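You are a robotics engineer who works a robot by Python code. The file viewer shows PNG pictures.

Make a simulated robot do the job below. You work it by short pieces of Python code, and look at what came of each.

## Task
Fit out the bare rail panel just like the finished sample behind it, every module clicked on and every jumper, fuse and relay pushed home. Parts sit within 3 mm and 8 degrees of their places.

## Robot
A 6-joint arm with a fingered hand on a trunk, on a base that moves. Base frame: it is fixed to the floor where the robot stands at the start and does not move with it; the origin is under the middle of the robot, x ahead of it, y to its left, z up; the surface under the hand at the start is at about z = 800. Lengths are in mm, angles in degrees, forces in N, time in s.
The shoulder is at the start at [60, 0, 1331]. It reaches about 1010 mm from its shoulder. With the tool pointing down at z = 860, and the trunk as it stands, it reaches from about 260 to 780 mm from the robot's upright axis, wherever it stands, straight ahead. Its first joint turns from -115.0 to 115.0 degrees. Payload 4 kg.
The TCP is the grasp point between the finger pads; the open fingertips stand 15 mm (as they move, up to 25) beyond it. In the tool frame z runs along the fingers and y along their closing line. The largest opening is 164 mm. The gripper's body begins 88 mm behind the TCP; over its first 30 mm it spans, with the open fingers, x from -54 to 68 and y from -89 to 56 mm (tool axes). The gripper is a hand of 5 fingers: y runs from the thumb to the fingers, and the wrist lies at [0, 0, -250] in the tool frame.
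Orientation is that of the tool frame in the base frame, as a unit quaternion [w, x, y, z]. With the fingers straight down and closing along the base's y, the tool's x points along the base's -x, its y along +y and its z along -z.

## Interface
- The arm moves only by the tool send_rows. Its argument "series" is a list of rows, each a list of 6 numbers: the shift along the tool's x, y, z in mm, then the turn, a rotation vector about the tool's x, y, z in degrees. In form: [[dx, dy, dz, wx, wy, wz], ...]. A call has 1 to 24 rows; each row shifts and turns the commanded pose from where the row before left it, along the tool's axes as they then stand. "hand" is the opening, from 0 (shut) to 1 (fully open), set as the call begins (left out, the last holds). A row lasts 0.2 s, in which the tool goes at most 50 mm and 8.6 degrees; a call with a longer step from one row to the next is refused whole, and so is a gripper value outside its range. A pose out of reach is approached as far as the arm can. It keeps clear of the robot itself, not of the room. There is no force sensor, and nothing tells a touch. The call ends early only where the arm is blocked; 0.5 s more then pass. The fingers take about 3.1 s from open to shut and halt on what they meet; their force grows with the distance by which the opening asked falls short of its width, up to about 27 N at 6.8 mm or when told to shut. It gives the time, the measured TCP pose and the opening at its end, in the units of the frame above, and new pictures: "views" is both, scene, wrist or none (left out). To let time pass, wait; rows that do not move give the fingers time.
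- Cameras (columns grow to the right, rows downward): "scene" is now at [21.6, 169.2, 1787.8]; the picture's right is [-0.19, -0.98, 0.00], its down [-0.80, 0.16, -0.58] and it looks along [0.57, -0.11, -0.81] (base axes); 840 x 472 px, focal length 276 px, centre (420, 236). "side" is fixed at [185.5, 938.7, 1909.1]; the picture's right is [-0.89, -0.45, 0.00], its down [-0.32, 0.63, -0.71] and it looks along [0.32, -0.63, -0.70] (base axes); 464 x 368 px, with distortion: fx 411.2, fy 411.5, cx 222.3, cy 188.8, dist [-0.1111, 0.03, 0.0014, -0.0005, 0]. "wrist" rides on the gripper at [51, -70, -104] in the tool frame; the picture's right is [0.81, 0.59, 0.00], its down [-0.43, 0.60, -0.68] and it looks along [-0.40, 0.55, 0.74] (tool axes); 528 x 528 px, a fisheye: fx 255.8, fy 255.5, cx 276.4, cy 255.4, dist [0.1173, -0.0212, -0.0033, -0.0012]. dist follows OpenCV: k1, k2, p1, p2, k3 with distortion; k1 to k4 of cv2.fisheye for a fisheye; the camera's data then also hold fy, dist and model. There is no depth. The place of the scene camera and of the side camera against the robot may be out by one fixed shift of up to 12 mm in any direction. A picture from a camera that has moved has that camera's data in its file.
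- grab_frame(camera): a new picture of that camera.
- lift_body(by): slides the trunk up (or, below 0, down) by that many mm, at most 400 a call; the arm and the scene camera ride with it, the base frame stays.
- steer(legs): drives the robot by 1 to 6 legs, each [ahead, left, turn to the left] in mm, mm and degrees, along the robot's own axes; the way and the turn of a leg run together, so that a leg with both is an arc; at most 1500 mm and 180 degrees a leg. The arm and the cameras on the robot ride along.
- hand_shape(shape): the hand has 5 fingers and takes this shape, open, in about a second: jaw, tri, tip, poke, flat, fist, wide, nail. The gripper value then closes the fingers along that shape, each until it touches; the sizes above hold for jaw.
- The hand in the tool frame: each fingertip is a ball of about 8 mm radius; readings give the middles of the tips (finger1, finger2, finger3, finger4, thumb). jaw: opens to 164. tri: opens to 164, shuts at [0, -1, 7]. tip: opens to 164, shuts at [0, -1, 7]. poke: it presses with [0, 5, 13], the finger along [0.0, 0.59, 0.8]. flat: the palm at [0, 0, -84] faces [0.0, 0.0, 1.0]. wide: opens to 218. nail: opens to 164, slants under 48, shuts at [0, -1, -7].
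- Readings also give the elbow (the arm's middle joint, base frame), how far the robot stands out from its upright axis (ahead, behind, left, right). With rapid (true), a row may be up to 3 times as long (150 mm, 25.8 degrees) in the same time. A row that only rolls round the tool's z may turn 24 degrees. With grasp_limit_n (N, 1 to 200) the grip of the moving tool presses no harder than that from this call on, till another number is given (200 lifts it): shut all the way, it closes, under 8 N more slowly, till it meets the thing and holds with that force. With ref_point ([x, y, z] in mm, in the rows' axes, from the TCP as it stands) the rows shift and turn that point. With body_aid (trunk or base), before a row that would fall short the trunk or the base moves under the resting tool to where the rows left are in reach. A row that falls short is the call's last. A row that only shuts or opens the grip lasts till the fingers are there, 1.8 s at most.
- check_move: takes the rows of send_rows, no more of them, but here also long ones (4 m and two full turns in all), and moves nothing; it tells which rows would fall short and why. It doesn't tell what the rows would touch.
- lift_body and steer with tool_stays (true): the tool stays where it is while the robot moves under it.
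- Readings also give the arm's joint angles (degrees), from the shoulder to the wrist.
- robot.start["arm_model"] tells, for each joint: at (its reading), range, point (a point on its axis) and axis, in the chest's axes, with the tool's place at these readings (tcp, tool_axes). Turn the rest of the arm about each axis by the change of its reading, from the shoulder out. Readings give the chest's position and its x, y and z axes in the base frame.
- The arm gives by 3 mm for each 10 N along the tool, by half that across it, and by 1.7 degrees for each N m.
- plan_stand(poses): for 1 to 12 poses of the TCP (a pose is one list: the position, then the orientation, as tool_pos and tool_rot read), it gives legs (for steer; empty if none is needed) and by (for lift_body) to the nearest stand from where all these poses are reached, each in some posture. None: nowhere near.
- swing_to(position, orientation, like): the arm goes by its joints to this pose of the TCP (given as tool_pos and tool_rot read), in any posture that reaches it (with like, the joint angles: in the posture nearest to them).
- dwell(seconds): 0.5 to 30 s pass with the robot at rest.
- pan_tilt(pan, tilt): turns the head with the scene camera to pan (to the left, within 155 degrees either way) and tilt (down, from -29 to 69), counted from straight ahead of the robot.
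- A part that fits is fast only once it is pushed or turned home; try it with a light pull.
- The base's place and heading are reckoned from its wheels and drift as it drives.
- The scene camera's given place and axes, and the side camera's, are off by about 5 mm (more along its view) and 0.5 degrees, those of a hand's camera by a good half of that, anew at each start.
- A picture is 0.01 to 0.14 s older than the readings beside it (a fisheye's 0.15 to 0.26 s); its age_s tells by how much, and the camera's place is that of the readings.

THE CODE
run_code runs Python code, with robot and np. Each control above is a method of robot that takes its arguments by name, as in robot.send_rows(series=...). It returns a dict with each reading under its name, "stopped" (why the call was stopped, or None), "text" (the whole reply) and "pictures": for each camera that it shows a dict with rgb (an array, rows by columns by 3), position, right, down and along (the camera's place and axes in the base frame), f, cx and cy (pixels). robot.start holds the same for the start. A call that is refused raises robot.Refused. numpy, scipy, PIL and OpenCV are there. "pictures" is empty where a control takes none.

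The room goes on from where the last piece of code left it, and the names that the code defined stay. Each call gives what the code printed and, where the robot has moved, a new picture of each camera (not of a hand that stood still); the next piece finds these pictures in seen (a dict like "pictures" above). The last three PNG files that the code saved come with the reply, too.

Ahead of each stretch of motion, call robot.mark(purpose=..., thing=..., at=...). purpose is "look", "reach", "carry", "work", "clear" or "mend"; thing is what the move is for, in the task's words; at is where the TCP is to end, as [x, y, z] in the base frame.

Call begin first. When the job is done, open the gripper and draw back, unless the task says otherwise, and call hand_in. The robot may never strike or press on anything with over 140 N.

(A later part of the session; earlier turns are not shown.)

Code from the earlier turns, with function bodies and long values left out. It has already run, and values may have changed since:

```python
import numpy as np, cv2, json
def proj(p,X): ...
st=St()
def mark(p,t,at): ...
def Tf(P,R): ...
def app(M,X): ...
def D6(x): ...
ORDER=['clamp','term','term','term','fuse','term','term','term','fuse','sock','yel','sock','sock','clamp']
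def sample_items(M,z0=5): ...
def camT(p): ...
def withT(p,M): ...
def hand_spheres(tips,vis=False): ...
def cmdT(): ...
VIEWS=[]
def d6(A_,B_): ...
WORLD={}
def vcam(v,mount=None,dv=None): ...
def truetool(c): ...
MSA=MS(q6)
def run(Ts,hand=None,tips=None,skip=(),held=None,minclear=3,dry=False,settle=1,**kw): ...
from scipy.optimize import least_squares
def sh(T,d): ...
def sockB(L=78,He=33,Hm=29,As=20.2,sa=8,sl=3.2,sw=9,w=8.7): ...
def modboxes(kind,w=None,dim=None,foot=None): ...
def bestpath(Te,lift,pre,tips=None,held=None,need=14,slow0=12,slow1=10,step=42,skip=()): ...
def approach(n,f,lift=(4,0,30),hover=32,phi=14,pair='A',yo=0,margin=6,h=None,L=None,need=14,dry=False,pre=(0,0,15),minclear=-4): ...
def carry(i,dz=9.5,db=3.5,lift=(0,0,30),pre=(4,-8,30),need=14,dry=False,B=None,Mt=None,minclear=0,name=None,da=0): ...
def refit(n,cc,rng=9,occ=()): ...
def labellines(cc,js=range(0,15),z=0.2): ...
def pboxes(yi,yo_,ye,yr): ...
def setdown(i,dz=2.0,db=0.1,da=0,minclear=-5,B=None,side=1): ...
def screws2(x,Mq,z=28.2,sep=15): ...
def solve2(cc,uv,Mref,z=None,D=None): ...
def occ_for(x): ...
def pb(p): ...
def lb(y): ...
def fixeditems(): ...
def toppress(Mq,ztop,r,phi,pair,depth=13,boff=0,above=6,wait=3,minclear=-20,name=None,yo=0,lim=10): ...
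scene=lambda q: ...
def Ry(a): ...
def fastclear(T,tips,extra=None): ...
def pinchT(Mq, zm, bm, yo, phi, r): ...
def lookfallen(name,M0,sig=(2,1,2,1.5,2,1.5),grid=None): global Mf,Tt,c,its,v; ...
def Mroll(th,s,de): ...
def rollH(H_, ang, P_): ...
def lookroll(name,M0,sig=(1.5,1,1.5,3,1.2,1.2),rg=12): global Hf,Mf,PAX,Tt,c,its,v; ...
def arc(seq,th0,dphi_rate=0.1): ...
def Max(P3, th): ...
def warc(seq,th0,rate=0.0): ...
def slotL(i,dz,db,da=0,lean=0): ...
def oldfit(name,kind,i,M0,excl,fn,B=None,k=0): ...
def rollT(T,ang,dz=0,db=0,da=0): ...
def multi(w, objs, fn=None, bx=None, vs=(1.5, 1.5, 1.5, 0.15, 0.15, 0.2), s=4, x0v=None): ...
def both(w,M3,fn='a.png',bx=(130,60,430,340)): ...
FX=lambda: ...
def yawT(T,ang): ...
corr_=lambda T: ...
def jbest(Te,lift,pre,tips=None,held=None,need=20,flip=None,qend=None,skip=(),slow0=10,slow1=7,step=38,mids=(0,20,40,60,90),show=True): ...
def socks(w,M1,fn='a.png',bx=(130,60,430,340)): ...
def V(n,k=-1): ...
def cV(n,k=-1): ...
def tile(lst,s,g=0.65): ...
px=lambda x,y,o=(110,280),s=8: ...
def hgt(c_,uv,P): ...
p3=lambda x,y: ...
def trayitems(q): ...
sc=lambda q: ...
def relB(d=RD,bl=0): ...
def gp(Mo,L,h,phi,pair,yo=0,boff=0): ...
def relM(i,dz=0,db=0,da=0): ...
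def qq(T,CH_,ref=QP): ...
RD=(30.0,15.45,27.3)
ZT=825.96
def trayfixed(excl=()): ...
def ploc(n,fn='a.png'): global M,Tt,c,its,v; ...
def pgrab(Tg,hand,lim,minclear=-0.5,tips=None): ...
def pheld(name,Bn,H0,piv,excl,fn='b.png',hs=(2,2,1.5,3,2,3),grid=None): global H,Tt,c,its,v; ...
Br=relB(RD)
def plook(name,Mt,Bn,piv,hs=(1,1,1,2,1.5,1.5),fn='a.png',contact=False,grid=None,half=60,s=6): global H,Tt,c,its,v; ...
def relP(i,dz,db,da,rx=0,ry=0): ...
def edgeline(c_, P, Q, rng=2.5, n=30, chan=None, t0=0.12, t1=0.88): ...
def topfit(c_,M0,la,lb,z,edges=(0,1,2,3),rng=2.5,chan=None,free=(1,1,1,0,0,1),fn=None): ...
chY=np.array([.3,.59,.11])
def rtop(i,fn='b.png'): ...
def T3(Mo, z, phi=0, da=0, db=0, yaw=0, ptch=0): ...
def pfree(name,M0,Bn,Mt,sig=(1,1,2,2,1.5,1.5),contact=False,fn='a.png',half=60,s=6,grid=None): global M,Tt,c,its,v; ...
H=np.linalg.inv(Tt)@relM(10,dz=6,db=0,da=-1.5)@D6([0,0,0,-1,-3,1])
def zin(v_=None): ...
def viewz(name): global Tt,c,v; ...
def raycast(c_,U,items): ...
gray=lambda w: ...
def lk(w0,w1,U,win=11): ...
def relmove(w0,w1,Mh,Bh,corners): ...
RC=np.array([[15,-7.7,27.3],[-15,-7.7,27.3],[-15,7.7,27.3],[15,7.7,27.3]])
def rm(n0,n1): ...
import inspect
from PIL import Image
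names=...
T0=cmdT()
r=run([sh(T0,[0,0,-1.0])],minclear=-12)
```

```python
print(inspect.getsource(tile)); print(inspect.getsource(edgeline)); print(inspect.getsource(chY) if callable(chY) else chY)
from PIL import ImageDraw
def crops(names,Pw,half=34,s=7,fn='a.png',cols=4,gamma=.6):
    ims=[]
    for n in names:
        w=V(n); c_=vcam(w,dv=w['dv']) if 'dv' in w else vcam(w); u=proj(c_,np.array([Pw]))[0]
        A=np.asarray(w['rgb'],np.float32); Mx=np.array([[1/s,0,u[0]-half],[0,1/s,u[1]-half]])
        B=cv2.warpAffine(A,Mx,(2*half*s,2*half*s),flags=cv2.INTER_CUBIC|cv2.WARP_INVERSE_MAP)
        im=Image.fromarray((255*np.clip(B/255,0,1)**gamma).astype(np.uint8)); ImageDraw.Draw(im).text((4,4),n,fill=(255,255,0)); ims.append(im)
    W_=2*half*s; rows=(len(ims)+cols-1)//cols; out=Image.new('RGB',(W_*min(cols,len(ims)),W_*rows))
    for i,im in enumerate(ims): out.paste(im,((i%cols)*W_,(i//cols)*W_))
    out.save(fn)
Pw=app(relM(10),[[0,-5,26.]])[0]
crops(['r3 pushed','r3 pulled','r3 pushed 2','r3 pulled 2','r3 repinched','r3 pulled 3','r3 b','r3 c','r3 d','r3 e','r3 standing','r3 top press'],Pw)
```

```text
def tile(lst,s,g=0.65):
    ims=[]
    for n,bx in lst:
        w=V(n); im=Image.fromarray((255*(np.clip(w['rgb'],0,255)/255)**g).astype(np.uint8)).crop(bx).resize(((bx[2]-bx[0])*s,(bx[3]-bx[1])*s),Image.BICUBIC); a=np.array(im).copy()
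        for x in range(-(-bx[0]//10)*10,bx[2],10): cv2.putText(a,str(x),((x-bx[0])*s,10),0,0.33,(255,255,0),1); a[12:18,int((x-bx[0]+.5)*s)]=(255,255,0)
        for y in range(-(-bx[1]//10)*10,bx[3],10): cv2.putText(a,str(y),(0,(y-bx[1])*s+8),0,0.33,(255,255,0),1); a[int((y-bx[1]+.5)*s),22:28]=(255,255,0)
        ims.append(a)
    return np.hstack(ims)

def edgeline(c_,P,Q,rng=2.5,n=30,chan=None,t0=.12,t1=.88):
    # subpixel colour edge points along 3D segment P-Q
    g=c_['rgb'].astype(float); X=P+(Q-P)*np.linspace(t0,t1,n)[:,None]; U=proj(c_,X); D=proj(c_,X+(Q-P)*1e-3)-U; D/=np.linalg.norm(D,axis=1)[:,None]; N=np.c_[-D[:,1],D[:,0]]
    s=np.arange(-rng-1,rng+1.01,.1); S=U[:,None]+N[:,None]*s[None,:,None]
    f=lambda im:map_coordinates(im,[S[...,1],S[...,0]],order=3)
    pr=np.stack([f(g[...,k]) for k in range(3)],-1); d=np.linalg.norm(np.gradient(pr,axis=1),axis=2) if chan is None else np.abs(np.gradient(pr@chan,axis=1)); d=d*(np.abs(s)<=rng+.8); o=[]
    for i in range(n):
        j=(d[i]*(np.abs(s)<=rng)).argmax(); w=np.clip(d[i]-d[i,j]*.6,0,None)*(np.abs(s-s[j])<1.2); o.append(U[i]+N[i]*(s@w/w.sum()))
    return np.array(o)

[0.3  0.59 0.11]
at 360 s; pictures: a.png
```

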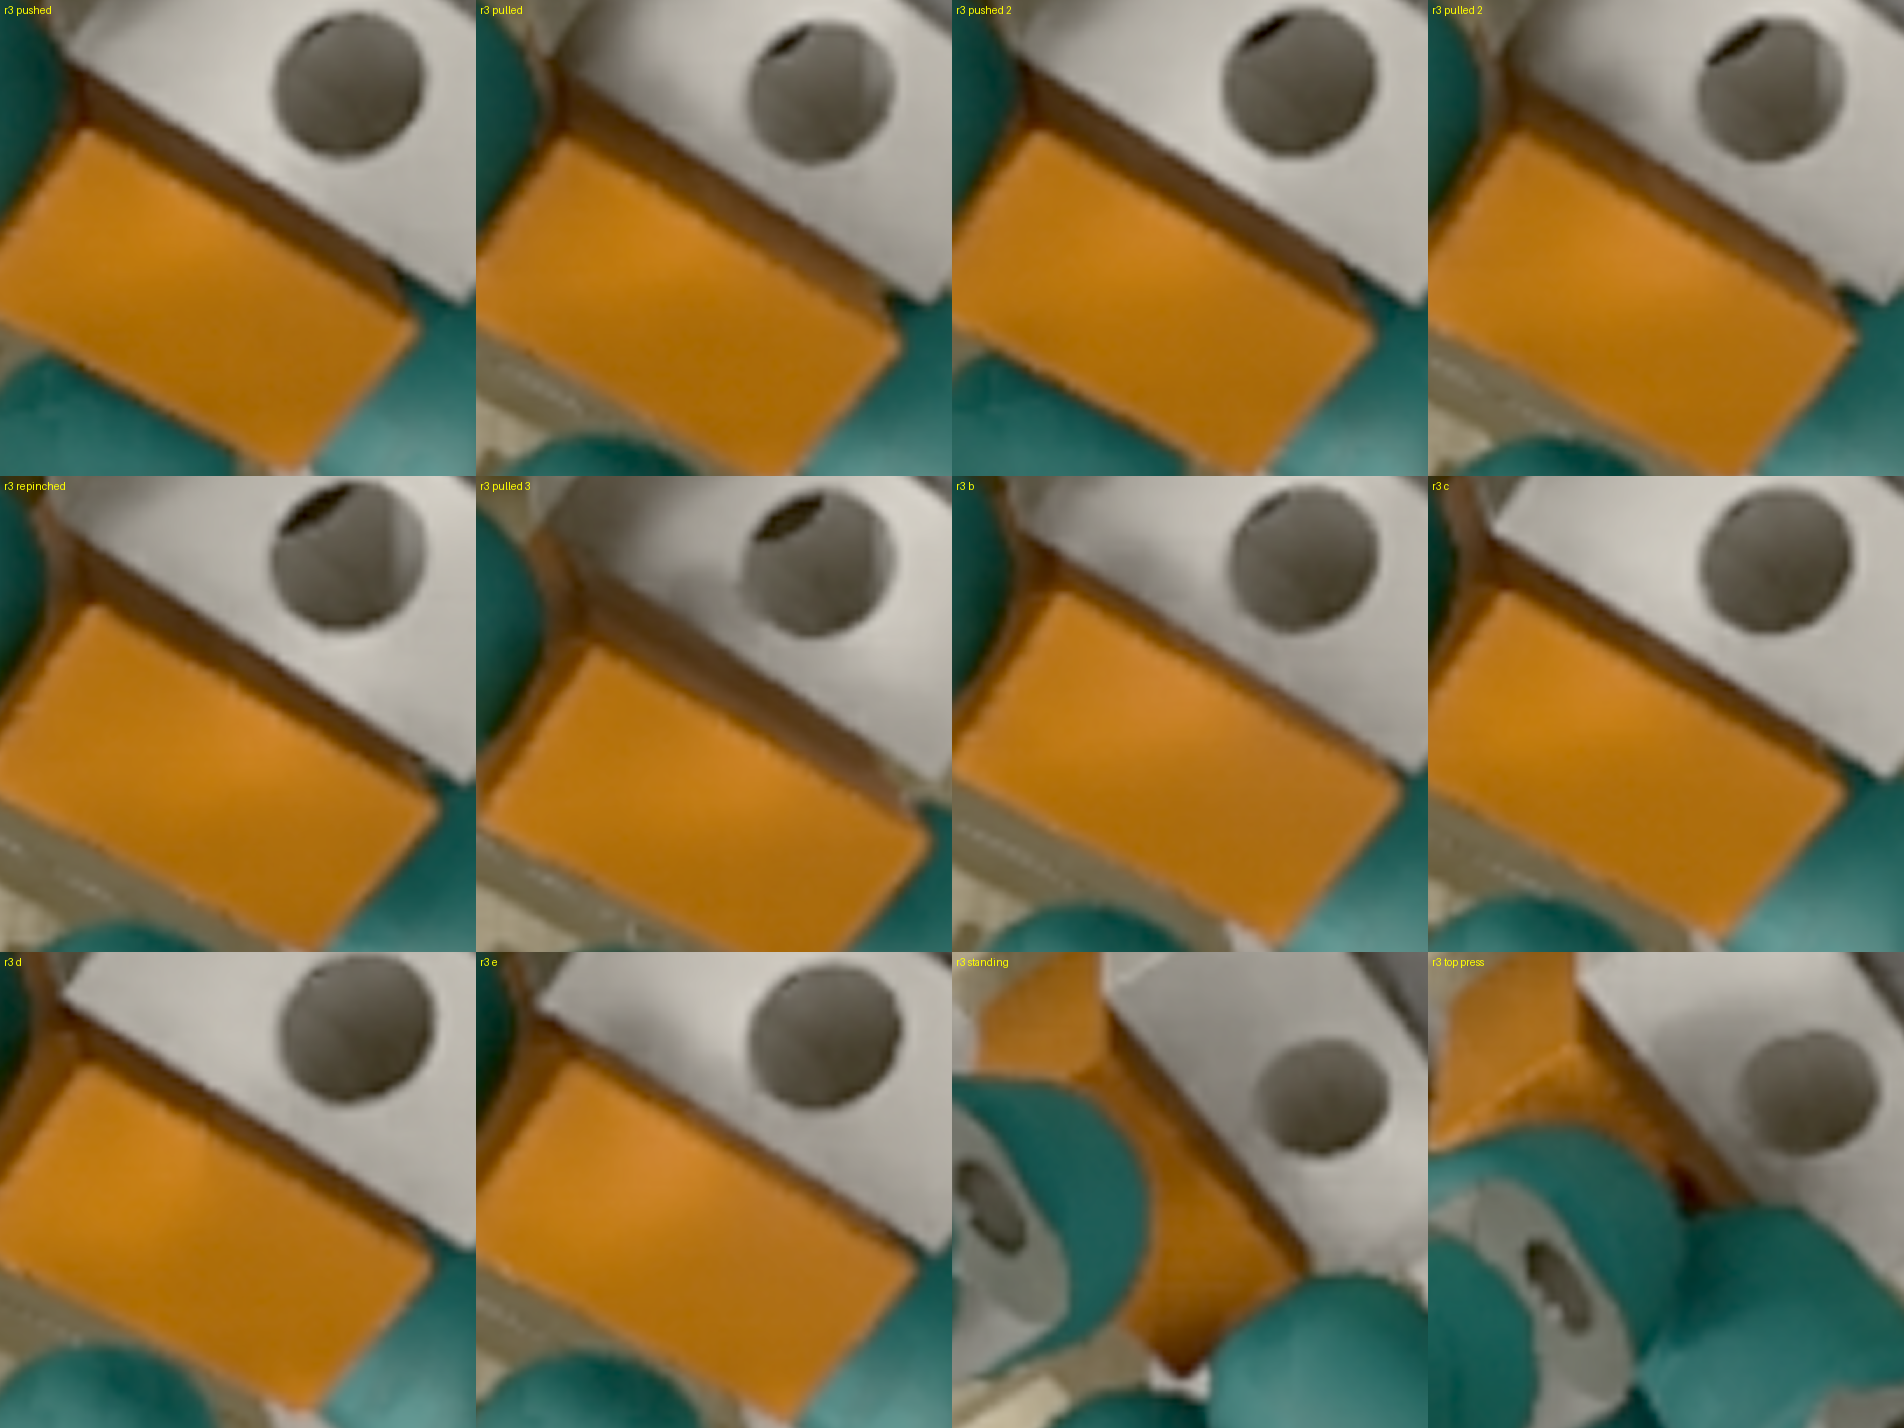

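```python
def regto(w0,w1,excl):
    # camera of w1 registered to w0 by tracking the fixed scene
    c0=vcam(w0,dv=w0['dv']); c1=vcam(w1,dv=w1['dv']); U=cv2.goodFeaturesToTrack(gray(w0),500,0.01,5).reshape(-1,2).astype(float); X,t=raycast(c0,U,fixeditems()); _,th=raycast(c0,U,excl)
    k=(t<1e8)&(th>1e8)
    for w,c_ in((w0,c0),(w1,c1)):
        S_,Rr,F=hand_spheres(w['tips'],vis=True); Sw=app(truetool(c_),S_)-c_['position']; D=(X-c_['position']); D=D/np.linalg.norm(D,axis=1)[:,None]; k&=(np.linalg.norm(np.cross(Sw[None],D[:,None]),axis=2)-Rr[None]).min(1)>4
    U,X=U[k],X[k]; g=proj(c1,X).astype(np.float32)
    U1,s_,_=cv2.calcOpticalFlowPyrLK(gray(w0),gray(w1),U.astype(np.float32),g.copy(),winSize=(11,11),maxLevel=0,flags=cv2.OPTFLOW_USE_INITIAL_FLOW,criteria=(3,50,.001)); ok=(s_.ravel()>0)&(np.linalg.norm(U1-g,axis=1)<3)
    X,U1=X[ok],U1[ok]; T1=camT(c1); cam=lambda x:withT(w1,T1@D6(x))
    s=least_squares(lambda x:np.r_[(proj(cam(x),X)-U1).ravel(),x[3:]*.3],np.zeros(6),loss='cauchy',f_scale=.15); return cam(s.x),len(X),np.median(np.abs(s.fun))
ex=[(relM(10),[b+[[-5]*3,[5,5,15]] for b in Br])]
for n in ['r3 in','r3 pushed','r3 pulled','r3 pushed 2','r3 pulled 2','r3 repinched','r3 pulled 3','r3 a','r3 b','r3 c','r3 d','r3 e']:
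    c_,N_,e=regto(V('r3 c'),V(n),ex); best=None
    for z0 in (0,3,6):
      for b0 in (-1.5,0,1.5):
        Mx,e2=topfit(c_,relM(10,dz=z0,db=b0),30,15.45,27.3,rng=2.5,chan=np.array([1,-.3,-.7]))
        if best is None or e2<best[0]: best=(e2,Mx)
    tp=app(np.linalg.inv(relM(10))@best[1],[0,0,27.3])-[0,0,27.3]
    print('%-13s n %d res %.2f | top'%(n,N_,e),tp.round(2),'res %.2f'%best[0],'hand z-cmd %.2f'%(truetool(c_)[2,3]-V(n)['Tc'][2,3]),'hand z %.2f'%truetool(c_)[2,3])
```

```text
r3 in         n 148 res 0.13 | top [ 2.4  -0.56  6.81] res 0.18 hand z-cmd 2.05 hand z 870.50
r3 pushed     n 154 res 0.09 | top [0.68 0.27 2.29] res 0.07 hand z-cmd 6.10 hand z 863.55
r3 pulled     n 157 res 0.14 | top [ 2.38 -4.09  8.18] res 0.20 hand z-cmd -0.03 hand z 869.42
r3 pushed 2   n 146 res 0.13 | top [0.63 0.31 2.64] res 0.16 hand z-cmd 6.12 hand z 862.36
r3 pulled 2   n 149 res 0.15 | top [ 1.36 -0.73  6.21] res 0.15 hand z-cmd 0.70 hand z 868.44
r3 repinched  n 134 res 0.18 | top [-0.94  0.42  1.33] res 0.07 hand z-cmd -0.11 hand z 863.91
r3 pulled 3   n 132 res 0.17 | top [-0.82 -0.34  5.98] res 0.25 hand z-cmd -1.84 hand z 869.18
r3 a          n 152 res 0.14 | top [ 1.04 -1.57 10.46] res 0.12 hand z-cmd 2.65 hand z 872.34
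r3 b          n 153 res 0.10 | top [ 0.58 -1.95  4.99] res 0.07 hand z-cmd 0.22 hand z 866.91
r3 c          n 171 res 0.00 | top [ 1.47 -0.52  2.33] res 0.12 hand z-cmd 0.46 hand z 864.15
r3 d          n 154 res 0.10 | top [ 0.74 -0.54  2.02] res 0.10 hand z-cmd 1.64 hand z 860.13
r3 e          n 160 res 0.07 | top [ 1.57 -1.96  5.  ] res 0.06 hand z-cmd 0.69 hand z 863.38
at 360 s; pictures: none, as the robot has not moved
```

```python
Pw=app(relM(10),[[12,0,14.]])[0]
crops(['r3 standing','r3 top press','r3 repinched','r3 pulled 3','r3 clear 2','r3 low 2'],Pw,half=50,s=6,cols=3)
Ms=WORLD['sample'][0]; print(Ms.round(2), WORLD['sample'][1])
for w in VIEWS:
    try:
        c_=vcam(w); P=Ms[:3,3]+[0,-60,50]; u=proj(c_,P[None])[0]; d=np.linalg.norm(P-c_['position'])
        if d<330 and np.linalg.norm(u-[276,255])<250: print(w['name'],u.round(0),round(d))
    except Exception as e: pass
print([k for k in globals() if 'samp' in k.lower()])
```

```text
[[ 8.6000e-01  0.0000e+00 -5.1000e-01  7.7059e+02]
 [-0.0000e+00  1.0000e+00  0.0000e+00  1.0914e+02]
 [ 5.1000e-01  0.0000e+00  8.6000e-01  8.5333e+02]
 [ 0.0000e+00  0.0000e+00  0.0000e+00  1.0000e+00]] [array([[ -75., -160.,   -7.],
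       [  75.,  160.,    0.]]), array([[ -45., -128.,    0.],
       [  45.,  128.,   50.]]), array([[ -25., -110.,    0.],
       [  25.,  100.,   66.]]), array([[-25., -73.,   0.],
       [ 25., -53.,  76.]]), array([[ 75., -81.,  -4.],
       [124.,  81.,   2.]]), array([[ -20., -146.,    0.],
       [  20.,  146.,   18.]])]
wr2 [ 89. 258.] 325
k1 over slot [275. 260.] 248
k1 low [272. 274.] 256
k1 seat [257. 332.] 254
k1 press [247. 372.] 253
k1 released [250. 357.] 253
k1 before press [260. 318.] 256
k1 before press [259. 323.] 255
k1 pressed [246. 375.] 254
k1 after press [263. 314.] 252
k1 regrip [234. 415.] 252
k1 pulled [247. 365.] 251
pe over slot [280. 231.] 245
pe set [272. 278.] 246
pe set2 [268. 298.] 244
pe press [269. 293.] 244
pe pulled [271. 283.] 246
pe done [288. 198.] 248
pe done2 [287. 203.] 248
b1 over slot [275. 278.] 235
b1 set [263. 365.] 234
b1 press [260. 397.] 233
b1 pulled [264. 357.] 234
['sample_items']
at 360 s; pictures: a.png
```

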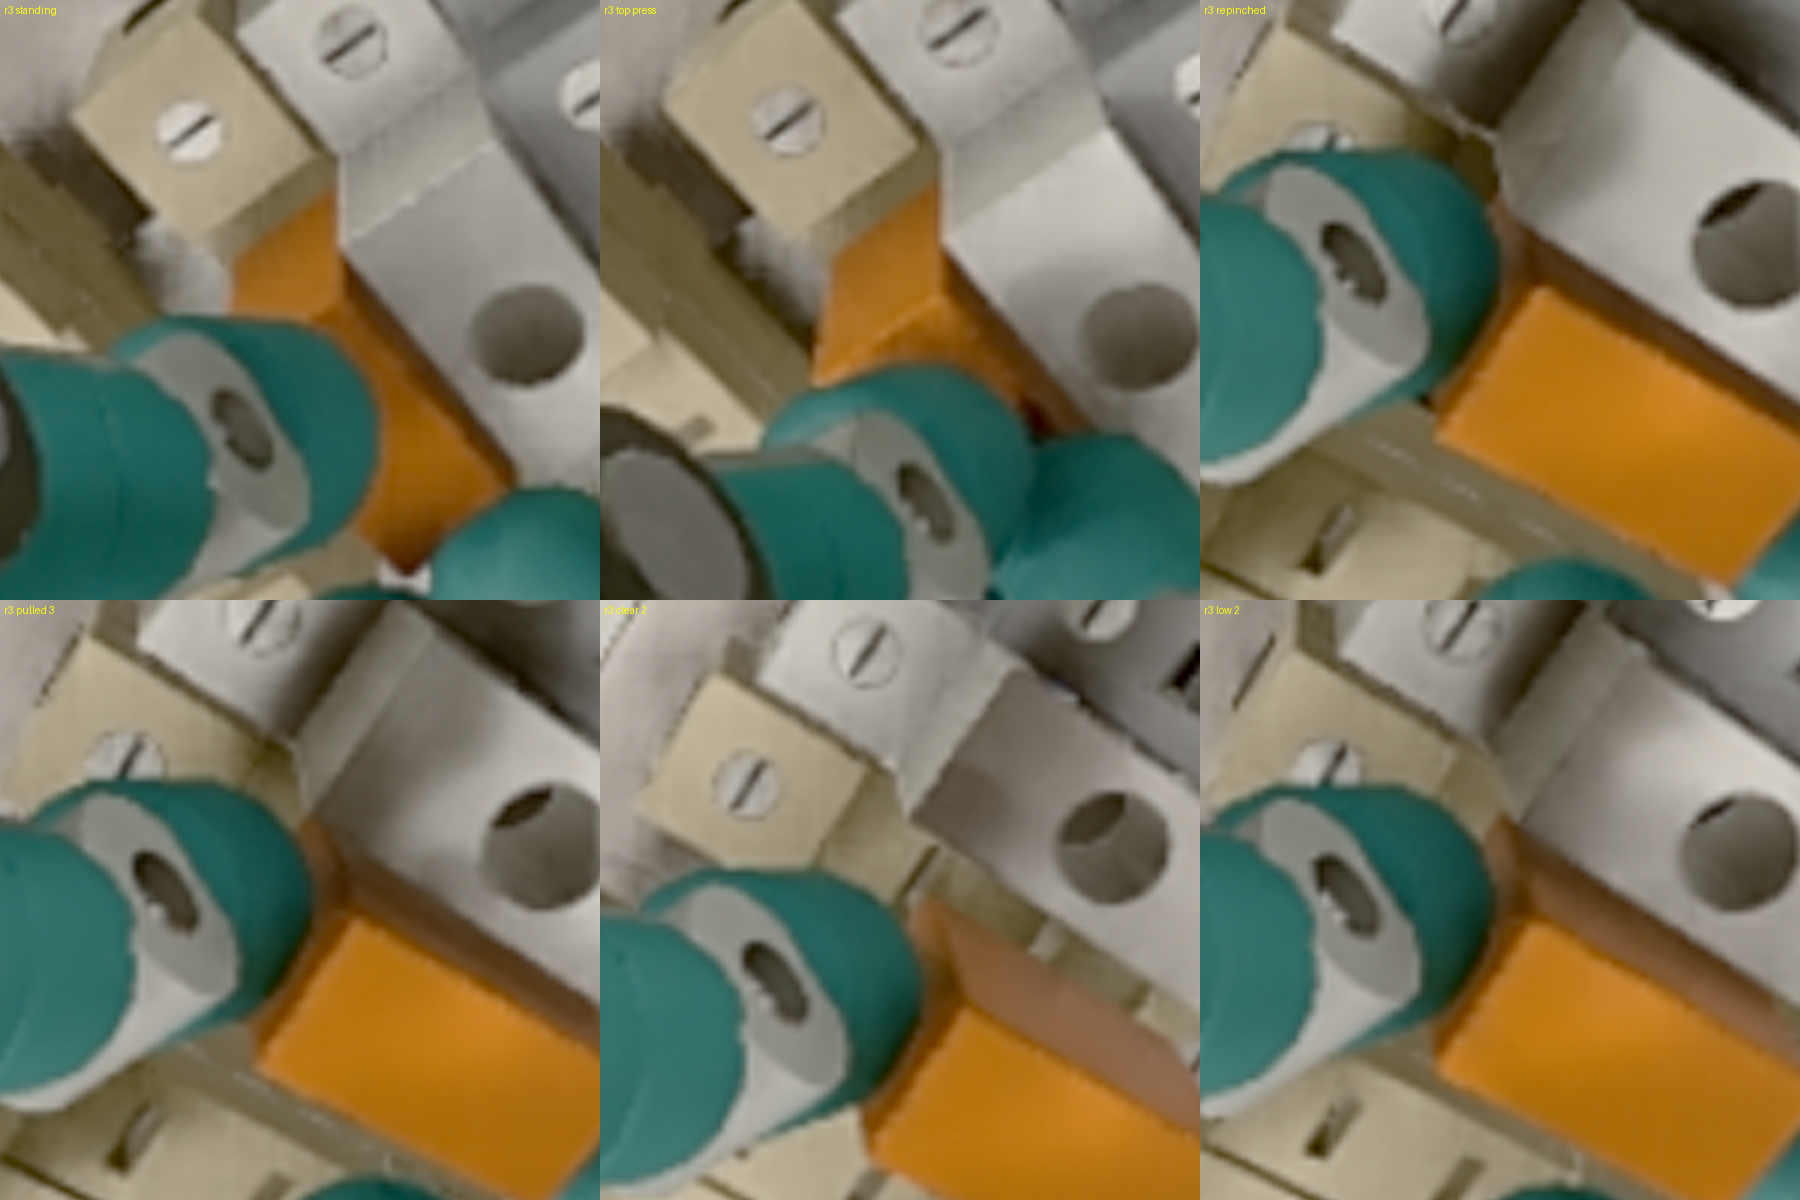

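```python
Pw=app(relM(10),[[0,0,0.]])[0]
crops(['s1 standing','s1 after','r3 over','r3 clear 2','r3 clear','r3 low 2'],Pw,half=42,s=7,cols=3)
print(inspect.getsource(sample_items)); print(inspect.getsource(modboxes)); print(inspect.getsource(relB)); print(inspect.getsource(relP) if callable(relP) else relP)
```

```text
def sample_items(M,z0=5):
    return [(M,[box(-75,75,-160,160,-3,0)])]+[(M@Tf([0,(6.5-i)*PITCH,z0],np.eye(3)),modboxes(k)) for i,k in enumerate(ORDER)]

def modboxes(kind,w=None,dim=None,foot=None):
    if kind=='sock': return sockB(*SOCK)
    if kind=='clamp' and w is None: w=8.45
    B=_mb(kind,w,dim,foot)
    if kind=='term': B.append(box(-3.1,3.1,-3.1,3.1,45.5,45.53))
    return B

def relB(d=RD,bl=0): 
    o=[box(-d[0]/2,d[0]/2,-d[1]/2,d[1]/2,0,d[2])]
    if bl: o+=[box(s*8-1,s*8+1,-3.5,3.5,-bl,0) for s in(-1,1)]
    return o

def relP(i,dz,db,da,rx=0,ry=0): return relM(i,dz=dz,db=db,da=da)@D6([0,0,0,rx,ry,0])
at 360 s; pictures: a.png
```

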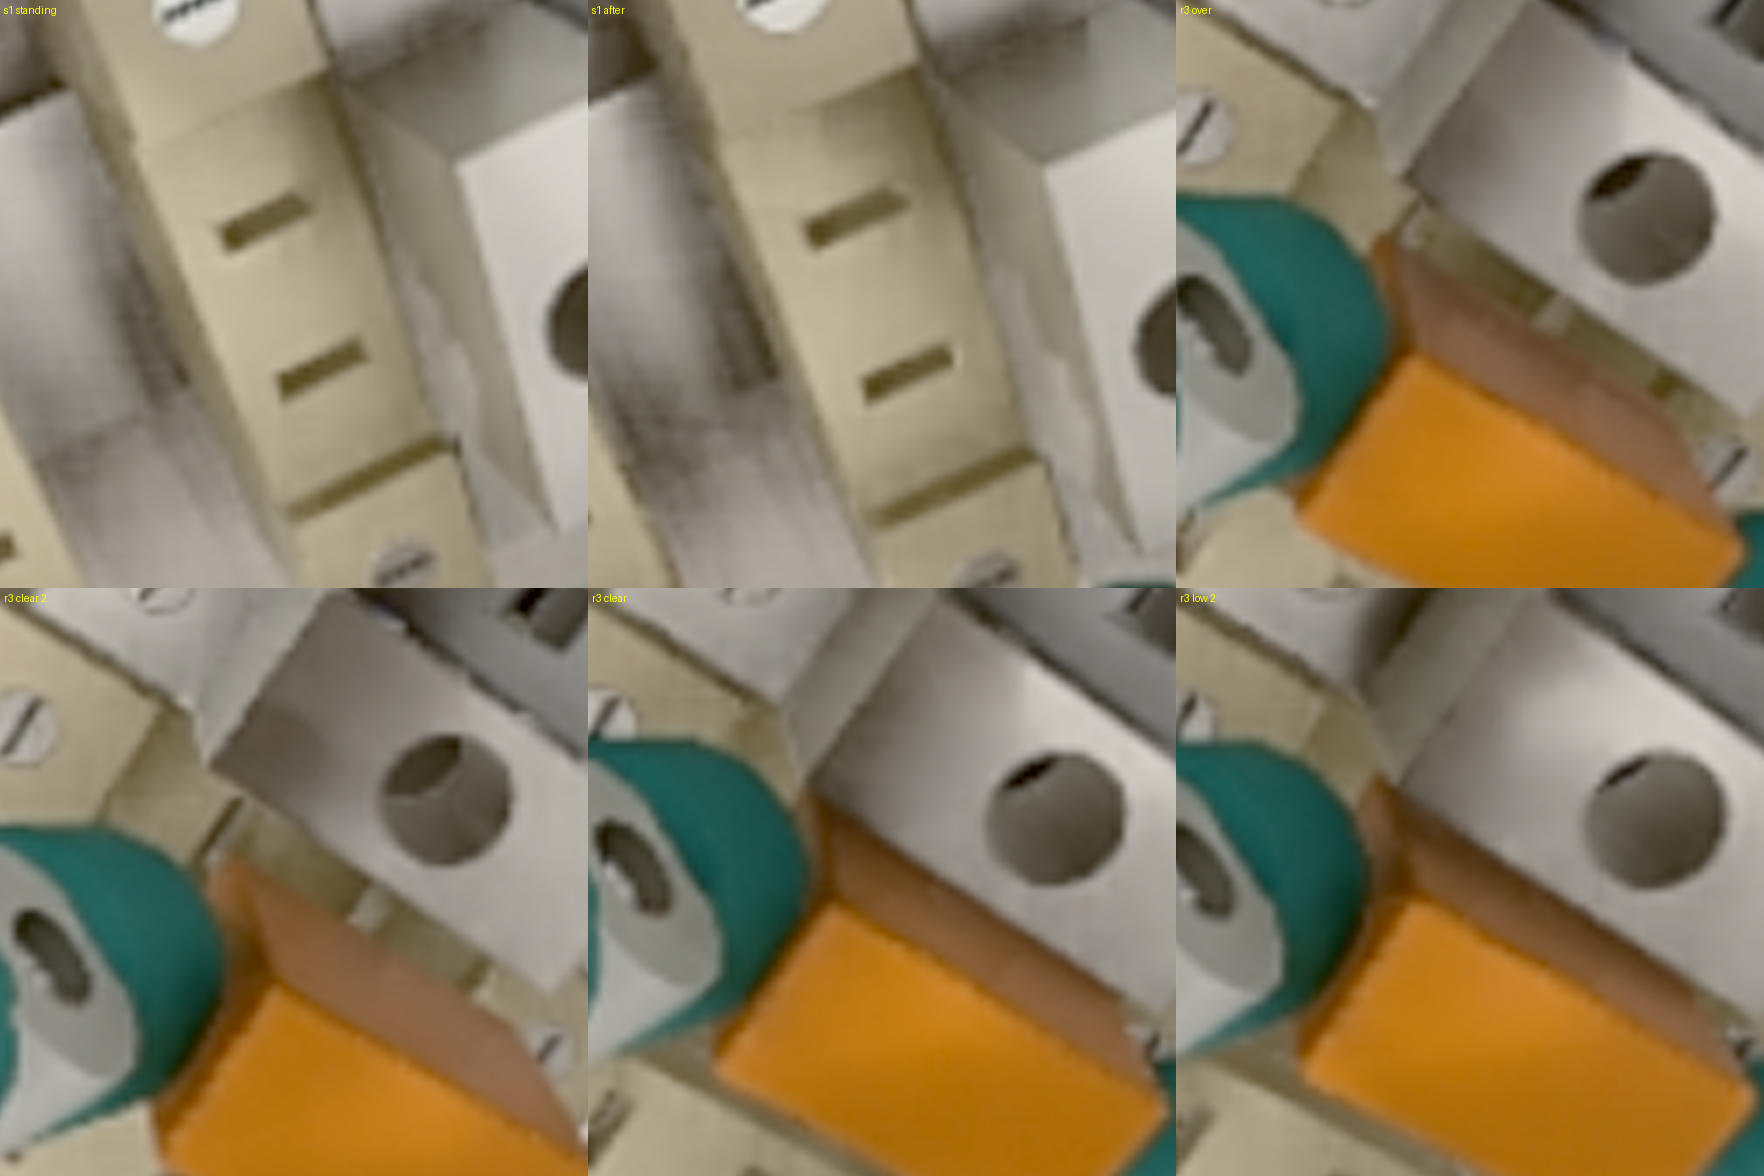

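```python
print(WORLD['r1'][0].round(2), ZT)
chO=np.array([1,-.3,-.7])
M3=truetool(cV('r3 hover'))
for n in ['over tray','r3 hover','r3 gripped','r3 lifted']:
    w=V(n); print(n,'dv' in w, w['Tc'][:3,3].round(1))
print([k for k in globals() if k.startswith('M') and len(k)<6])
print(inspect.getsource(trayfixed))
crops(['over tray','r3 hover','r3 gripped','r3 lifted'],np.array([501.5,-182,850.]),half=80,s=3,cols=4)
```

```text
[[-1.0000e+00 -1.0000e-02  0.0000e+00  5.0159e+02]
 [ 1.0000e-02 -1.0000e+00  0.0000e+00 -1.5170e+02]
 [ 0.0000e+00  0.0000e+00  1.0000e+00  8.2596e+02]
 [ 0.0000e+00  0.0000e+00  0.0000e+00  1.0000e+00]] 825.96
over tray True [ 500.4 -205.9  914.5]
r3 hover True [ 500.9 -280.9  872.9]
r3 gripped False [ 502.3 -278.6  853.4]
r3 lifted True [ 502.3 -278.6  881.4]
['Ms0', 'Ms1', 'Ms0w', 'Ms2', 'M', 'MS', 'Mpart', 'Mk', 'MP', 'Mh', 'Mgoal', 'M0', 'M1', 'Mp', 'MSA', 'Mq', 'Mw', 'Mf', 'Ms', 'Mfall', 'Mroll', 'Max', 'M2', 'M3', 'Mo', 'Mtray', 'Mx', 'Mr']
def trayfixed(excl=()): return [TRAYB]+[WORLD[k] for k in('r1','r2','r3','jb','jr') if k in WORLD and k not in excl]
at 360 s; pictures: a.png
```

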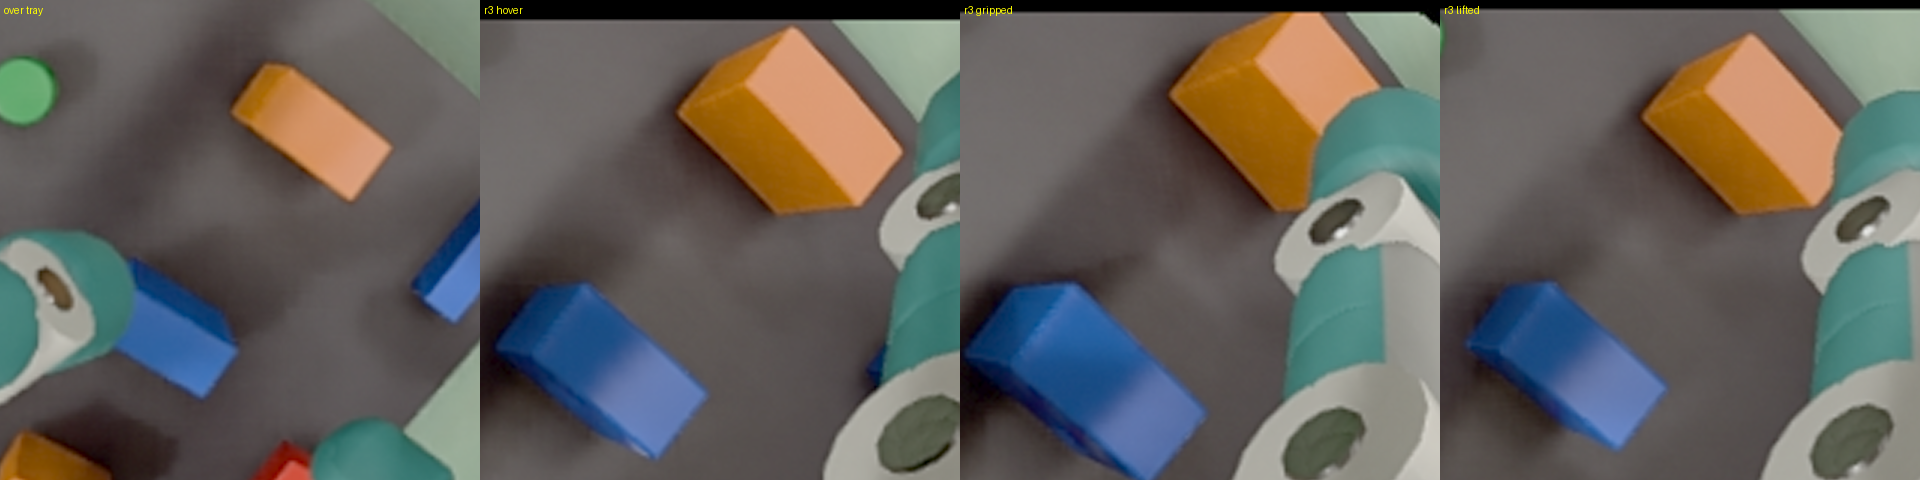

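```python
for n,Mo in [('r3 hover',Tf([501.2,-272.2,ZT],np.eye(3))),('over tray',Tf([501.2,-272.2,ZT],np.eye(3))),('over tray',WORLD['r1'][0]),('r3 hover',WORLD['r1'][0])]:
    c_=cV(n)
    for ch in (chO,chY,None):
        Mx,e=topfit(c_,Mo,30,15.45,27.3,rng=2.5,chan=ch); print(n,(app(Mx,[0,0,27.3])-Mo[:3,3]-[0,0,27.3]).round(2),'res %.2f'%e)
print(MSA.round(2) if hasattr(MSA,'round') else MSA)
Ps=app(Ms,[[0,-45,60.]])[0]
L_=[]
for w in VIEWS:
    if 'tips' not in w: continue
    c_=vcam(w); u=proj(c_,Ps[None])[0]; d=np.linalg.norm(Ps-c_['position'])
    S_,Rr,F=hand_spheres(w['tips'],vis=True); Sw=app(truetool(c_),S_)-c_['position']; D=(Ps-c_['position'])/d
    occ=(np.linalg.norm(np.cross(Sw,D),axis=1)-Rr)[Sw@D>0].min()
    if np.linalg.norm(u-[276,255])<262 and occ>5: L_.append((w['name'],u.round(0).tolist(),round(d),c_['position'].round(0).tolist()))
for l in L_: print(l)
```

```text
r3 hover [-0.75  0.19  1.29] res 0.10
r3 hover [-0.25 -0.3  -0.06] res 0.09
r3 hover [-0.24 -0.31 -0.06] res 0.09
over tray [-3.01  4.68  7.39] res 0.21
over tray [-0.39 -0.18  0.07] res 0.12
over tray [-0.39 -0.18  0.08] res 0.11
over tray [-1.66 -0.28  5.46] res 0.06
over tray [-0.2  -0.04  0.58] res 0.05
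over tray [-0.2  -0.04  0.62] res 0.06
r3 hover [-2.12 -3.25  4.88] res 0.08
r3 hover [ 0.09  0.11 -0.17] res 0.06
r3 hover [ 0.11  0.15 -0.21] res 0.06
[[ 8.6000e-01  0.0000e+00 -5.1000e-01  7.7059e+02]
 [-0.0000e+00  1.0000e+00  0.0000e+00  1.0914e+02]
 [ 5.1000e-01  0.0000e+00  8.6000e-01  8.5333e+02]
 [ 0.0000e+00  0.0000e+00  0.0000e+00  1.0000e+00]]
('k1 over slot', [284.0, 215.0], 215, [554.0, 162.0, 950.0])
('k1 low', [280.0, 242.0], 222, [550.0, 172.0, 941.0])
('k1 seat', [263.0, 305.0], 220, [550.0, 172.0, 935.0])
('k1 press', [252.0, 350.0], 219, [551.0, 171.0, 930.0])
('k1 released', [255.0, 333.0], 220, [551.0, 173.0, 932.0])
('k1 before press', [271.0, 275.0], 222, [549.0, 169.0, 948.0])
('k1 before press', [270.0, 281.0], 222, [549.0, 169.0, 948.0])
('k1 pressed', [255.0, 337.0], 221, [549.0, 169.0, 941.0])
('k1 after press', [273.0, 270.0], 218, [551.0, 163.0, 947.0])
('k1 regrip', [240.0, 389.0], 218, [552.0, 171.0, 931.0])
('k1 pulled', [254.0, 334.0], 217, [554.0, 171.0, 936.0])
('pe hover', [297.0, 223.0], 313, [694.0, 368.0, 967.0])
('pe gripped', [171.0, 448.0], 311, [687.0, 369.0, 939.0])
('pe over slot', [289.0, 178.0], 211, [552.0, 146.0, 956.0])
('pe set', [282.0, 227.0], 212, [554.0, 154.0, 952.0])
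('pe set2', [278.0, 248.0], 210, [554.0, 152.0, 950.0])
('pe press', [278.0, 245.0], 211, [554.0, 152.0, 948.0])
('pe pulled', [281.0, 232.0], 212, [553.0, 153.0, 952.0])
('pe done', [298.0, 144.0], 215, [553.0, 154.0, 962.0])
('pe done2', [297.0, 149.0], 214, [554.0, 154.0, 961.0])
('b1 over slot', [278.0, 209.0], 202, [552.0, 120.0, 953.0])
('b1 set', [271.0, 302.0], 200, [556.0, 131.0, 947.0])
('b1 press', [268.0, 337.0], 199, [556.0, 130.0, 944.0])
('b1 pulled', [272.0, 294.0], 200, [556.0, 131.0, 948.0])
at 360 s; pictures: none, as the robot has not moved
```

```python
CR={}
for n in ['r3 in','r3 pushed','r3 pulled','r3 pushed 2','r3 pulled 2','r3 repinched','r3 pulled 3','r3 a','r3 b','r3 c','r3 d','r3 e']:
    c_,N_,e=regto(V('r3 c'),V(n),ex); CR[n]=c_; best=None
    for z0 in (0,3,6):
      for b0 in (-1.5,0,1.5):
        Mx,e2=topfit(c_,relM(10,dz=z0,db=b0),30,15.45,27.3,rng=2.5,chan=chO)
        if best is None or e2<best[0]: best=(e2,Mx)
    s='%-13s'%n
    for ch in (chY,None):
        Mx,e2=topfit(c_,best[1],30,15.45,27.3,rng=1.5,chan=ch); tp=app(np.linalg.inv(relM(10))@Mx,[0,0,27.3])-[0,0,27.3]; s+=' | %s res %.2f'%(tp.round(2),e2)
    print(s,'hand z %.2f'%truetool(c_)[2,3])
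crops(['k1 over slot','pe over slot','b1 over slot','b1 set','b1 press','k1 regrip'],Ps,half=42,s=7,cols=3)
```

```text
r3 in         | [1.73 0.03 5.36] res 0.16 | [ 1.87 -0.13  5.75] res 0.15 hand z 870.50
r3 pushed     | [-0.21  0.86  0.61] res 0.11 | [-0.04  0.71  1.05] res 0.08 hand z 863.55
r3 pulled     | [ 1.7  -4.02  6.83] res 0.20 | [ 1.79 -4.09  7.08] res 0.15 hand z 869.42
r3 pushed 2   | [-0.33  0.94  0.9 ] res 0.14 | [-0.21  0.84  1.19] res 0.12 hand z 862.36
r3 pulled 2   | [ 0.9  -0.34  5.24] res 0.16 | [ 0.95 -0.41  5.42] res 0.10 hand z 868.44
r3 repinched  | [-1.39  0.65  0.35] res 0.16 | [-1.37  0.63  0.39] res 0.13 hand z 863.91
r3 pulled 3   | [ 0.06 -0.48  8.85] res 0.51 | [ 0.16 -0.61  9.39] res 0.41 hand z 869.18
r3 a          | [ 0.62 -1.04  9.61] res 0.21 | [ 0.7  -1.2   9.86] res 0.13 hand z 872.34
r3 b          | [ 0.07 -1.41  3.86] res 0.19 | [ 0.16 -1.55  4.16] res 0.15 hand z 866.91
r3 c          | [ 0.94 -0.05  1.22] res 0.15 | [ 1.08 -0.2   1.64] res 0.11 hand z 864.15
r3 d          | [ 0.5  -0.3   1.64] res 0.17 | [ 0.45 -0.29  1.53] res 0.12 hand z 860.13
r3 e          | [ 1.01 -1.54  3.69] res 0.17 | [ 1.29 -1.81  4.49] res 0.14 hand z 863.38
at 360 s; pictures: a.png
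```

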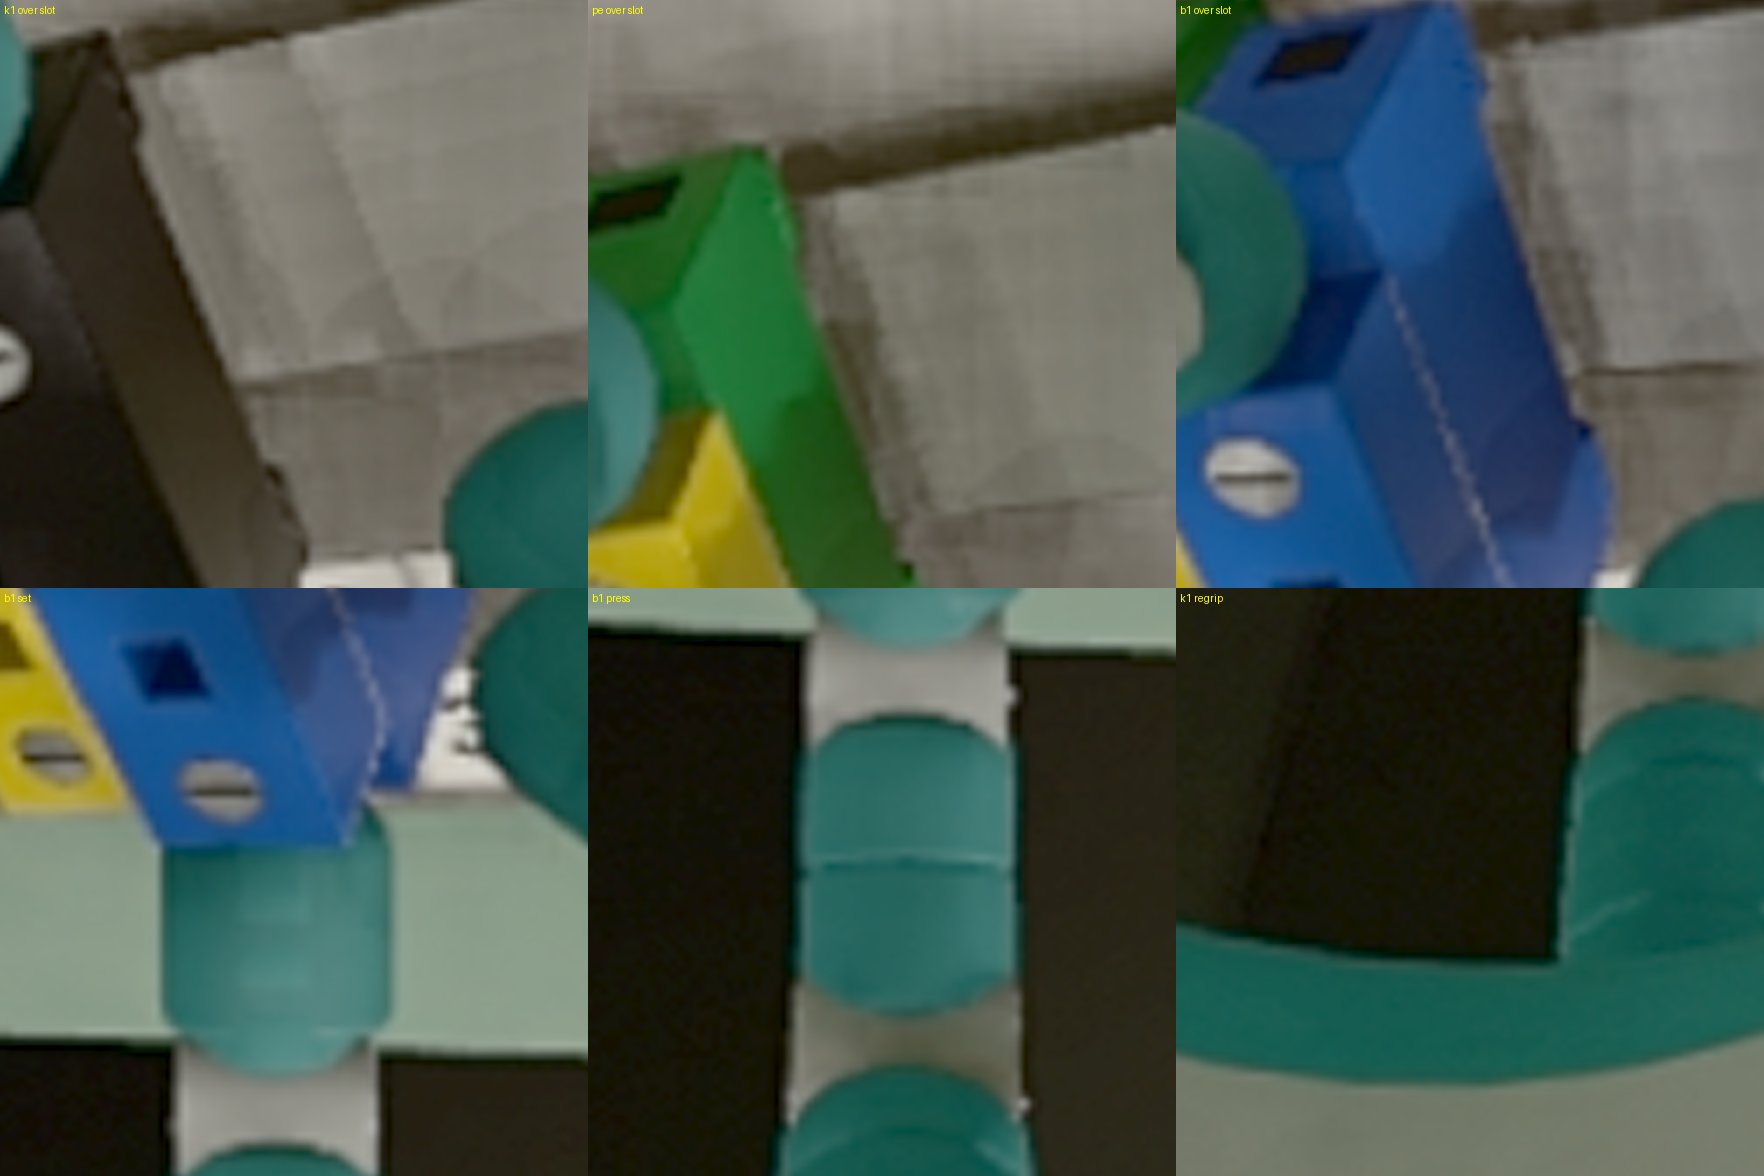

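```python
def rm2(n0,n1,M0,corners=RC,win=11):
    w0=V(n0); w1=V(n1); c1,N_,e=regto(w0,w1,ex); c0=cV(n0); Xc=app(M0,corners); Uc=proj(c0,Xc); g=proj(c1,Xc).astype(np.float32)
    U1,s_,_=cv2.calcOpticalFlowPyrLK(gray(w0),gray(w1),Uc.astype(np.float32),g.copy(),winSize=(win,win),maxLevel=1,flags=cv2.OPTFLOW_USE_INITIAL_FLOW,criteria=(3,50,.001))
    J=np.stack([(proj(c1,Xc+M0[:3,:3]@d)-g)[0] for d in np.eye(3)],1)
    print(n0,'->',n1,'n',N_,'res %.2f'%e,'hand moved',(truetool(c1)-truetool(c0))[:3,3].round(2),'px vs fixed',(U1-g).round(2).tolist(),'px per mm (a,b,z)',J.T.round(2).tolist())
rm2('r3 repinched','r3 pulled 3',relM(10,dz=.35,da=-1.39,db=.65))
rm2('r3 standing','r3 top press',relM(10,dz=1),corners=np.array([[15,-7.7,27.3],[15,7.7,0.],[15,-3,0]]),win=9)
rm2('r3 c','r3 d',relM(10,dz=1.2,da=.9))
rm2('r3 d','r3 e',relM(10,dz=1.5,da=.5,db=-.3))
rm2('r3 c','r3 pushed',relM(10,dz=1.2,da=.9))
rm2('r3 c','r3 repinched',relM(10,dz=1.2,da=.9))
L_=[]
for w in VIEWS:
    if 'tips' not in w: continue
    c_=vcam(w); u=proj(c_,Ps[None])[0]; d=np.linalg.norm(Ps-c_['position']); D=(Ps-c_['position'])/d
    S_,Rr,F=hand_spheres(w['tips'],vis=True); Sw=app(truetool(c_),S_)-c_['position']
    occ=(np.linalg.norm(np.cross(Sw,D),axis=1)-Rr)[Sw@D>0].min()
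    if D@c_['along']>0.2 and np.linalg.norm(u-[276,255])<290 and u.min()>15 and u.max()<513 and d<340 and occ>3: L_.append((w['name'],u.round(0).tolist(),round(d),c_['position'].round(0).tolist()))
for l in L_: print(l)
```

```text
r3 repinched -> r3 pulled 3 n 165 res 0.09 hand moved [0.16 0.1  5.25] px vs fixed [[3.9600000381469727, 4.650000095367432], [3.569999933242798, 4.260000228881836], [1.75, 5.190000057220459], [3.549999952316284, 4.639999866485596]] px per mm (a,b,z) [[-1.71, -1.06], [-1.16, 1.64], [0.16, 0.72]]
r3 standing -> r3 top press n 134 res 0.13 hand moved [ 4.91 -1.44 -4.45] px vs fixed [[1.1100000143051147, 2.0399999618530273], [4.380000114440918, -9.949999809265137], [0.36000001430511475, -1.2100000381469727]] px per mm (a,b,z) [[-1.17, -1.37], [-1.51, 1.04], [-0.01, 0.86]]
r3 c -> r3 d n 154 res 0.10 hand moved [ 0.54  0.07 -4.01] px vs fixed [[1.2300000190734863, 0.4699999988079071], [0.9100000262260437, 0.2800000011920929], [-1.2400000095367432, -4.289999961853027], [1.1299999952316284, -0.019999999552965164]] px per mm (a,b,z) [[-1.84, -1.09], [-1.27, 1.75], [0.27, 0.91]]
r3 d -> r3 e n 162 res 0.10 hand moved [-0.36  1.04  3.31] px vs fixed [[0.9399999976158142, -0.5600000023841858], [1.7000000476837158, 0.4099999964237213], [0.949999988079071, 1.8200000524520874], [0.8399999737739563, -0.17000000178813934]] px per mm (a,b,z) [[-1.78, -1.05], [-1.22, 1.69], [0.26, 0.89]]
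r3 c -> r3 pushed n 154 res 0.09 hand moved [-0.22  2.   -0.6 ] px vs fixed [[2.0299999713897705, 1.8799999952316284], [0.44999998807907104, 0.5600000023841858], [0.4699999988079071, -1.7799999713897705], [1.2999999523162842, 0.8199999928474426]] px per mm (a,b,z) [[-1.77, -1.07], [-1.22, 1.68], [0.23, 0.85]]
r3 c -> r3 repinched n 134 res 0.18 hand moved [ 2.58 -0.59 -0.24] px vs fixed [[3.859999895095825, 2.940000057220459], [2.569999933242798, 1.3700000047683716], [2.5799999237060547, 1.2300000190734863], [2.5999999046325684, 3.259999990463257]] px per mm (a,b,z) [[-1.81, -1.11], [-1.22, 1.73], [0.15, 0.76]]
at 360 s; pictures: none, as the robot has not moved
```

```python
Ps=app(MSA,[[0,-45,58.]])[0]
print(proj(cV('r3 e'),Ps[None]), ORDER)
L_=[]
for w in VIEWS:
    if 'tips' not in w: continue
    c_=vcam(w); u=proj(c_,Ps[None])[0]; d=np.linalg.norm(Ps-c_['position']); D=(Ps-c_['position'])/d
    if D@c_['along']>0.2 and u.min()>10 and u.max()<518 and d<360: L_.append((w['name'],u.round(0).tolist(),round(d)))
print(L_)
crops(['r3 over','r3 clear 2','r3 e','r3 standing','s1 standing','s1 after'],Ps,half=42,s=7,cols=3,gamma=.8)
```

```text
[[488.55812779 365.88315132]] ['clamp', 'term', 'term', 'term', 'fuse', 'term', 'term', 'term', 'fuse', 'sock', 'yel', 'sock', 'sock', 'clamp']
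[('wr2', [98.0, 241.0], 299), ('b2 over slot', [435.0, 420.0], 351), ('b2 over', [421.0, 411.0], 359), ('b2 set', [421.0, 414.0], 359), ('b2 pulled', [422.0, 413.0], 359), ('w2 over', [434.0, 416.0], 347), ('w2 set', [437.0, 424.0], 344), ('w2 press', [440.0, 427.0], 343), ('w2 pulled', [437.0, 426.0], 344), ('w2 lifted', [433.0, 421.0], 345), ('w2 free', [433.0, 421.0], 345), ('g2 over', [450.0, 407.0], 340), ('g2 set', [444.0, 408.0], 342), ('g2 press', [449.0, 410.0], 341), ('g2 pulled', [444.0, 408.0], 343), ('g1 over', [462.0, 398.0], 335), ('g1 set', [456.0, 403.0], 335), ('g1 press', [459.0, 407.0], 335), ('g1 pulled', [456.0, 402.0], 337), ('g3 over', [473.0, 390.0], 330), ('g3 set', [469.0, 393.0], 332), ('g3 press', [472.0, 399.0], 330), ('g3 pulled', [471.0, 395.0], 331), ('w1 over', [485.0, 378.0], 329), ('w1 set', [483.0, 386.0], 326), ('w1 press', [486.0, 389.0], 325), ('w1 pulled', [481.0, 385.0], 327), ('s2 over', [512.0, 375.0], 323), ('s2 set', [517.0, 385.0], 317), ('s2 standing', [506.0, 370.0], 322), ('s2 press', [504.0, 375.0], 321), ('k2 over', [381.0, 424.0], 356), ('k2 set', [384.0, 431.0], 354), ('k2 standing', [380.0, 414.0], 357), ('k2 press', [393.0, 424.0], 350), ('k2 after press', [389.0, 420.0], 353), ('k2 pulled', [391.0, 430.0], 349), ('k2 eased', [393.0, 430.0], 350), ('s3 over', [379.0, 413.0], 354), ('s3 set', [385.0, 417.0], 353), ('s3 standing', [378.0, 402.0], 356), ('s3 fallen', [378.0, 402.0], 356), ('s3 before push', [377.0, 442.0], 333), ('s3 pushed', [377.0, 441.0], 316), ('s3 repinched', [392.0, 437.0], 325), ('s3 lifted', [391.0, 407.0], 330), ('s3 lifted again', [391.0, 407.0], 330), ('s3 at edge', [377.0, 408.0], 352), ('s3 half rolled', [379.0, 397.0], 355), ('s3 at edge 2', [376.0, 402.0], 355), ('s3 rolled 2', [383.0, 392.0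], 357), ('s3 at wall', [377.0, 421.0], 346), ('s3 wall 1', [380.0, 411.0], 350), ('s3 wall 2', [387.0, 409.0], 354), ('s3 over 13 again', [384.0, 415.0], 352), ('s3 set again', [388.0, 415.0], 353), ('s3 leaned', [390.0, 413.0], 353), ('s3 pushed home', [392.0, 414.0], 354), ('s3 eased', [393.0, 414.0], 353), ('s3 lifted 3', [389.0, 410.0], 354), ('s3 leaned 2', [395.0, 411.0], 354), ('s3 standing 2', [383.0, 397.0], 357), ('s3 top press', [384.0, 419.0], 349), ('s2 again', [492.0, 369.0], 323), ('s2 repress', [504.0, 383.0], 322), ('s2 after', [492.0, 368.0], 323), ('s1 over', [376.0, 409.0], 350), ('s1 set', [381.0, 419.0], 350), ('s1 set2', [383.0, 420.0], 350), ('s1 set3', [383.0, 421.0], 351), ('s1 freed', [382.0, 418.0], 351), ('s1 set4', [383.0, 420.0], 351), ('s1 standing', [375.0, 407.0], 354), ('s1 top press', [383.0, 413.0], 344), ('s1 after', [376.0, 406.0], 350), ('r3 over', [480.0, 356.0], 333), ('r3 low', [483.0, 362.0], 331), ('r3 in', [487.0, 367.0], 330), ('r3 pushed', [489.0, 371.0], 328), ('r3 pulled', [486.0, 367.0], 330), ('r3 clear', [481.0, 359.0], 333), ('r3 pushed 2', [496.0, 374.0], 326), ('r3 eased', [496.0, 375.0], 325), ('r3 pulled 2', [492.0, 370.0], 326), ('r3 standing', [407.0, 388.0], 347), ('r3 top press', [406.0, 388.0], 343), ('r3 repinched', [496.0, 374.0], 322), ('r3 pulled 3', [492.0, 369.0], 324), ('r3 clear 2', [482.0, 352.0], 330), ('r3 low 2', [483.0, 357.0], 334), ('r3 a', [485.0, 362.0], 331), ('r3 b', [486.0, 363.0], 330), ('r3 c', [489.0, 365.0], 330), ('r3 d', [490.0, 368.0], 329), ('r3 e', [488.0, 366.0], 330)]
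at 360 s; pictures: a.png
```

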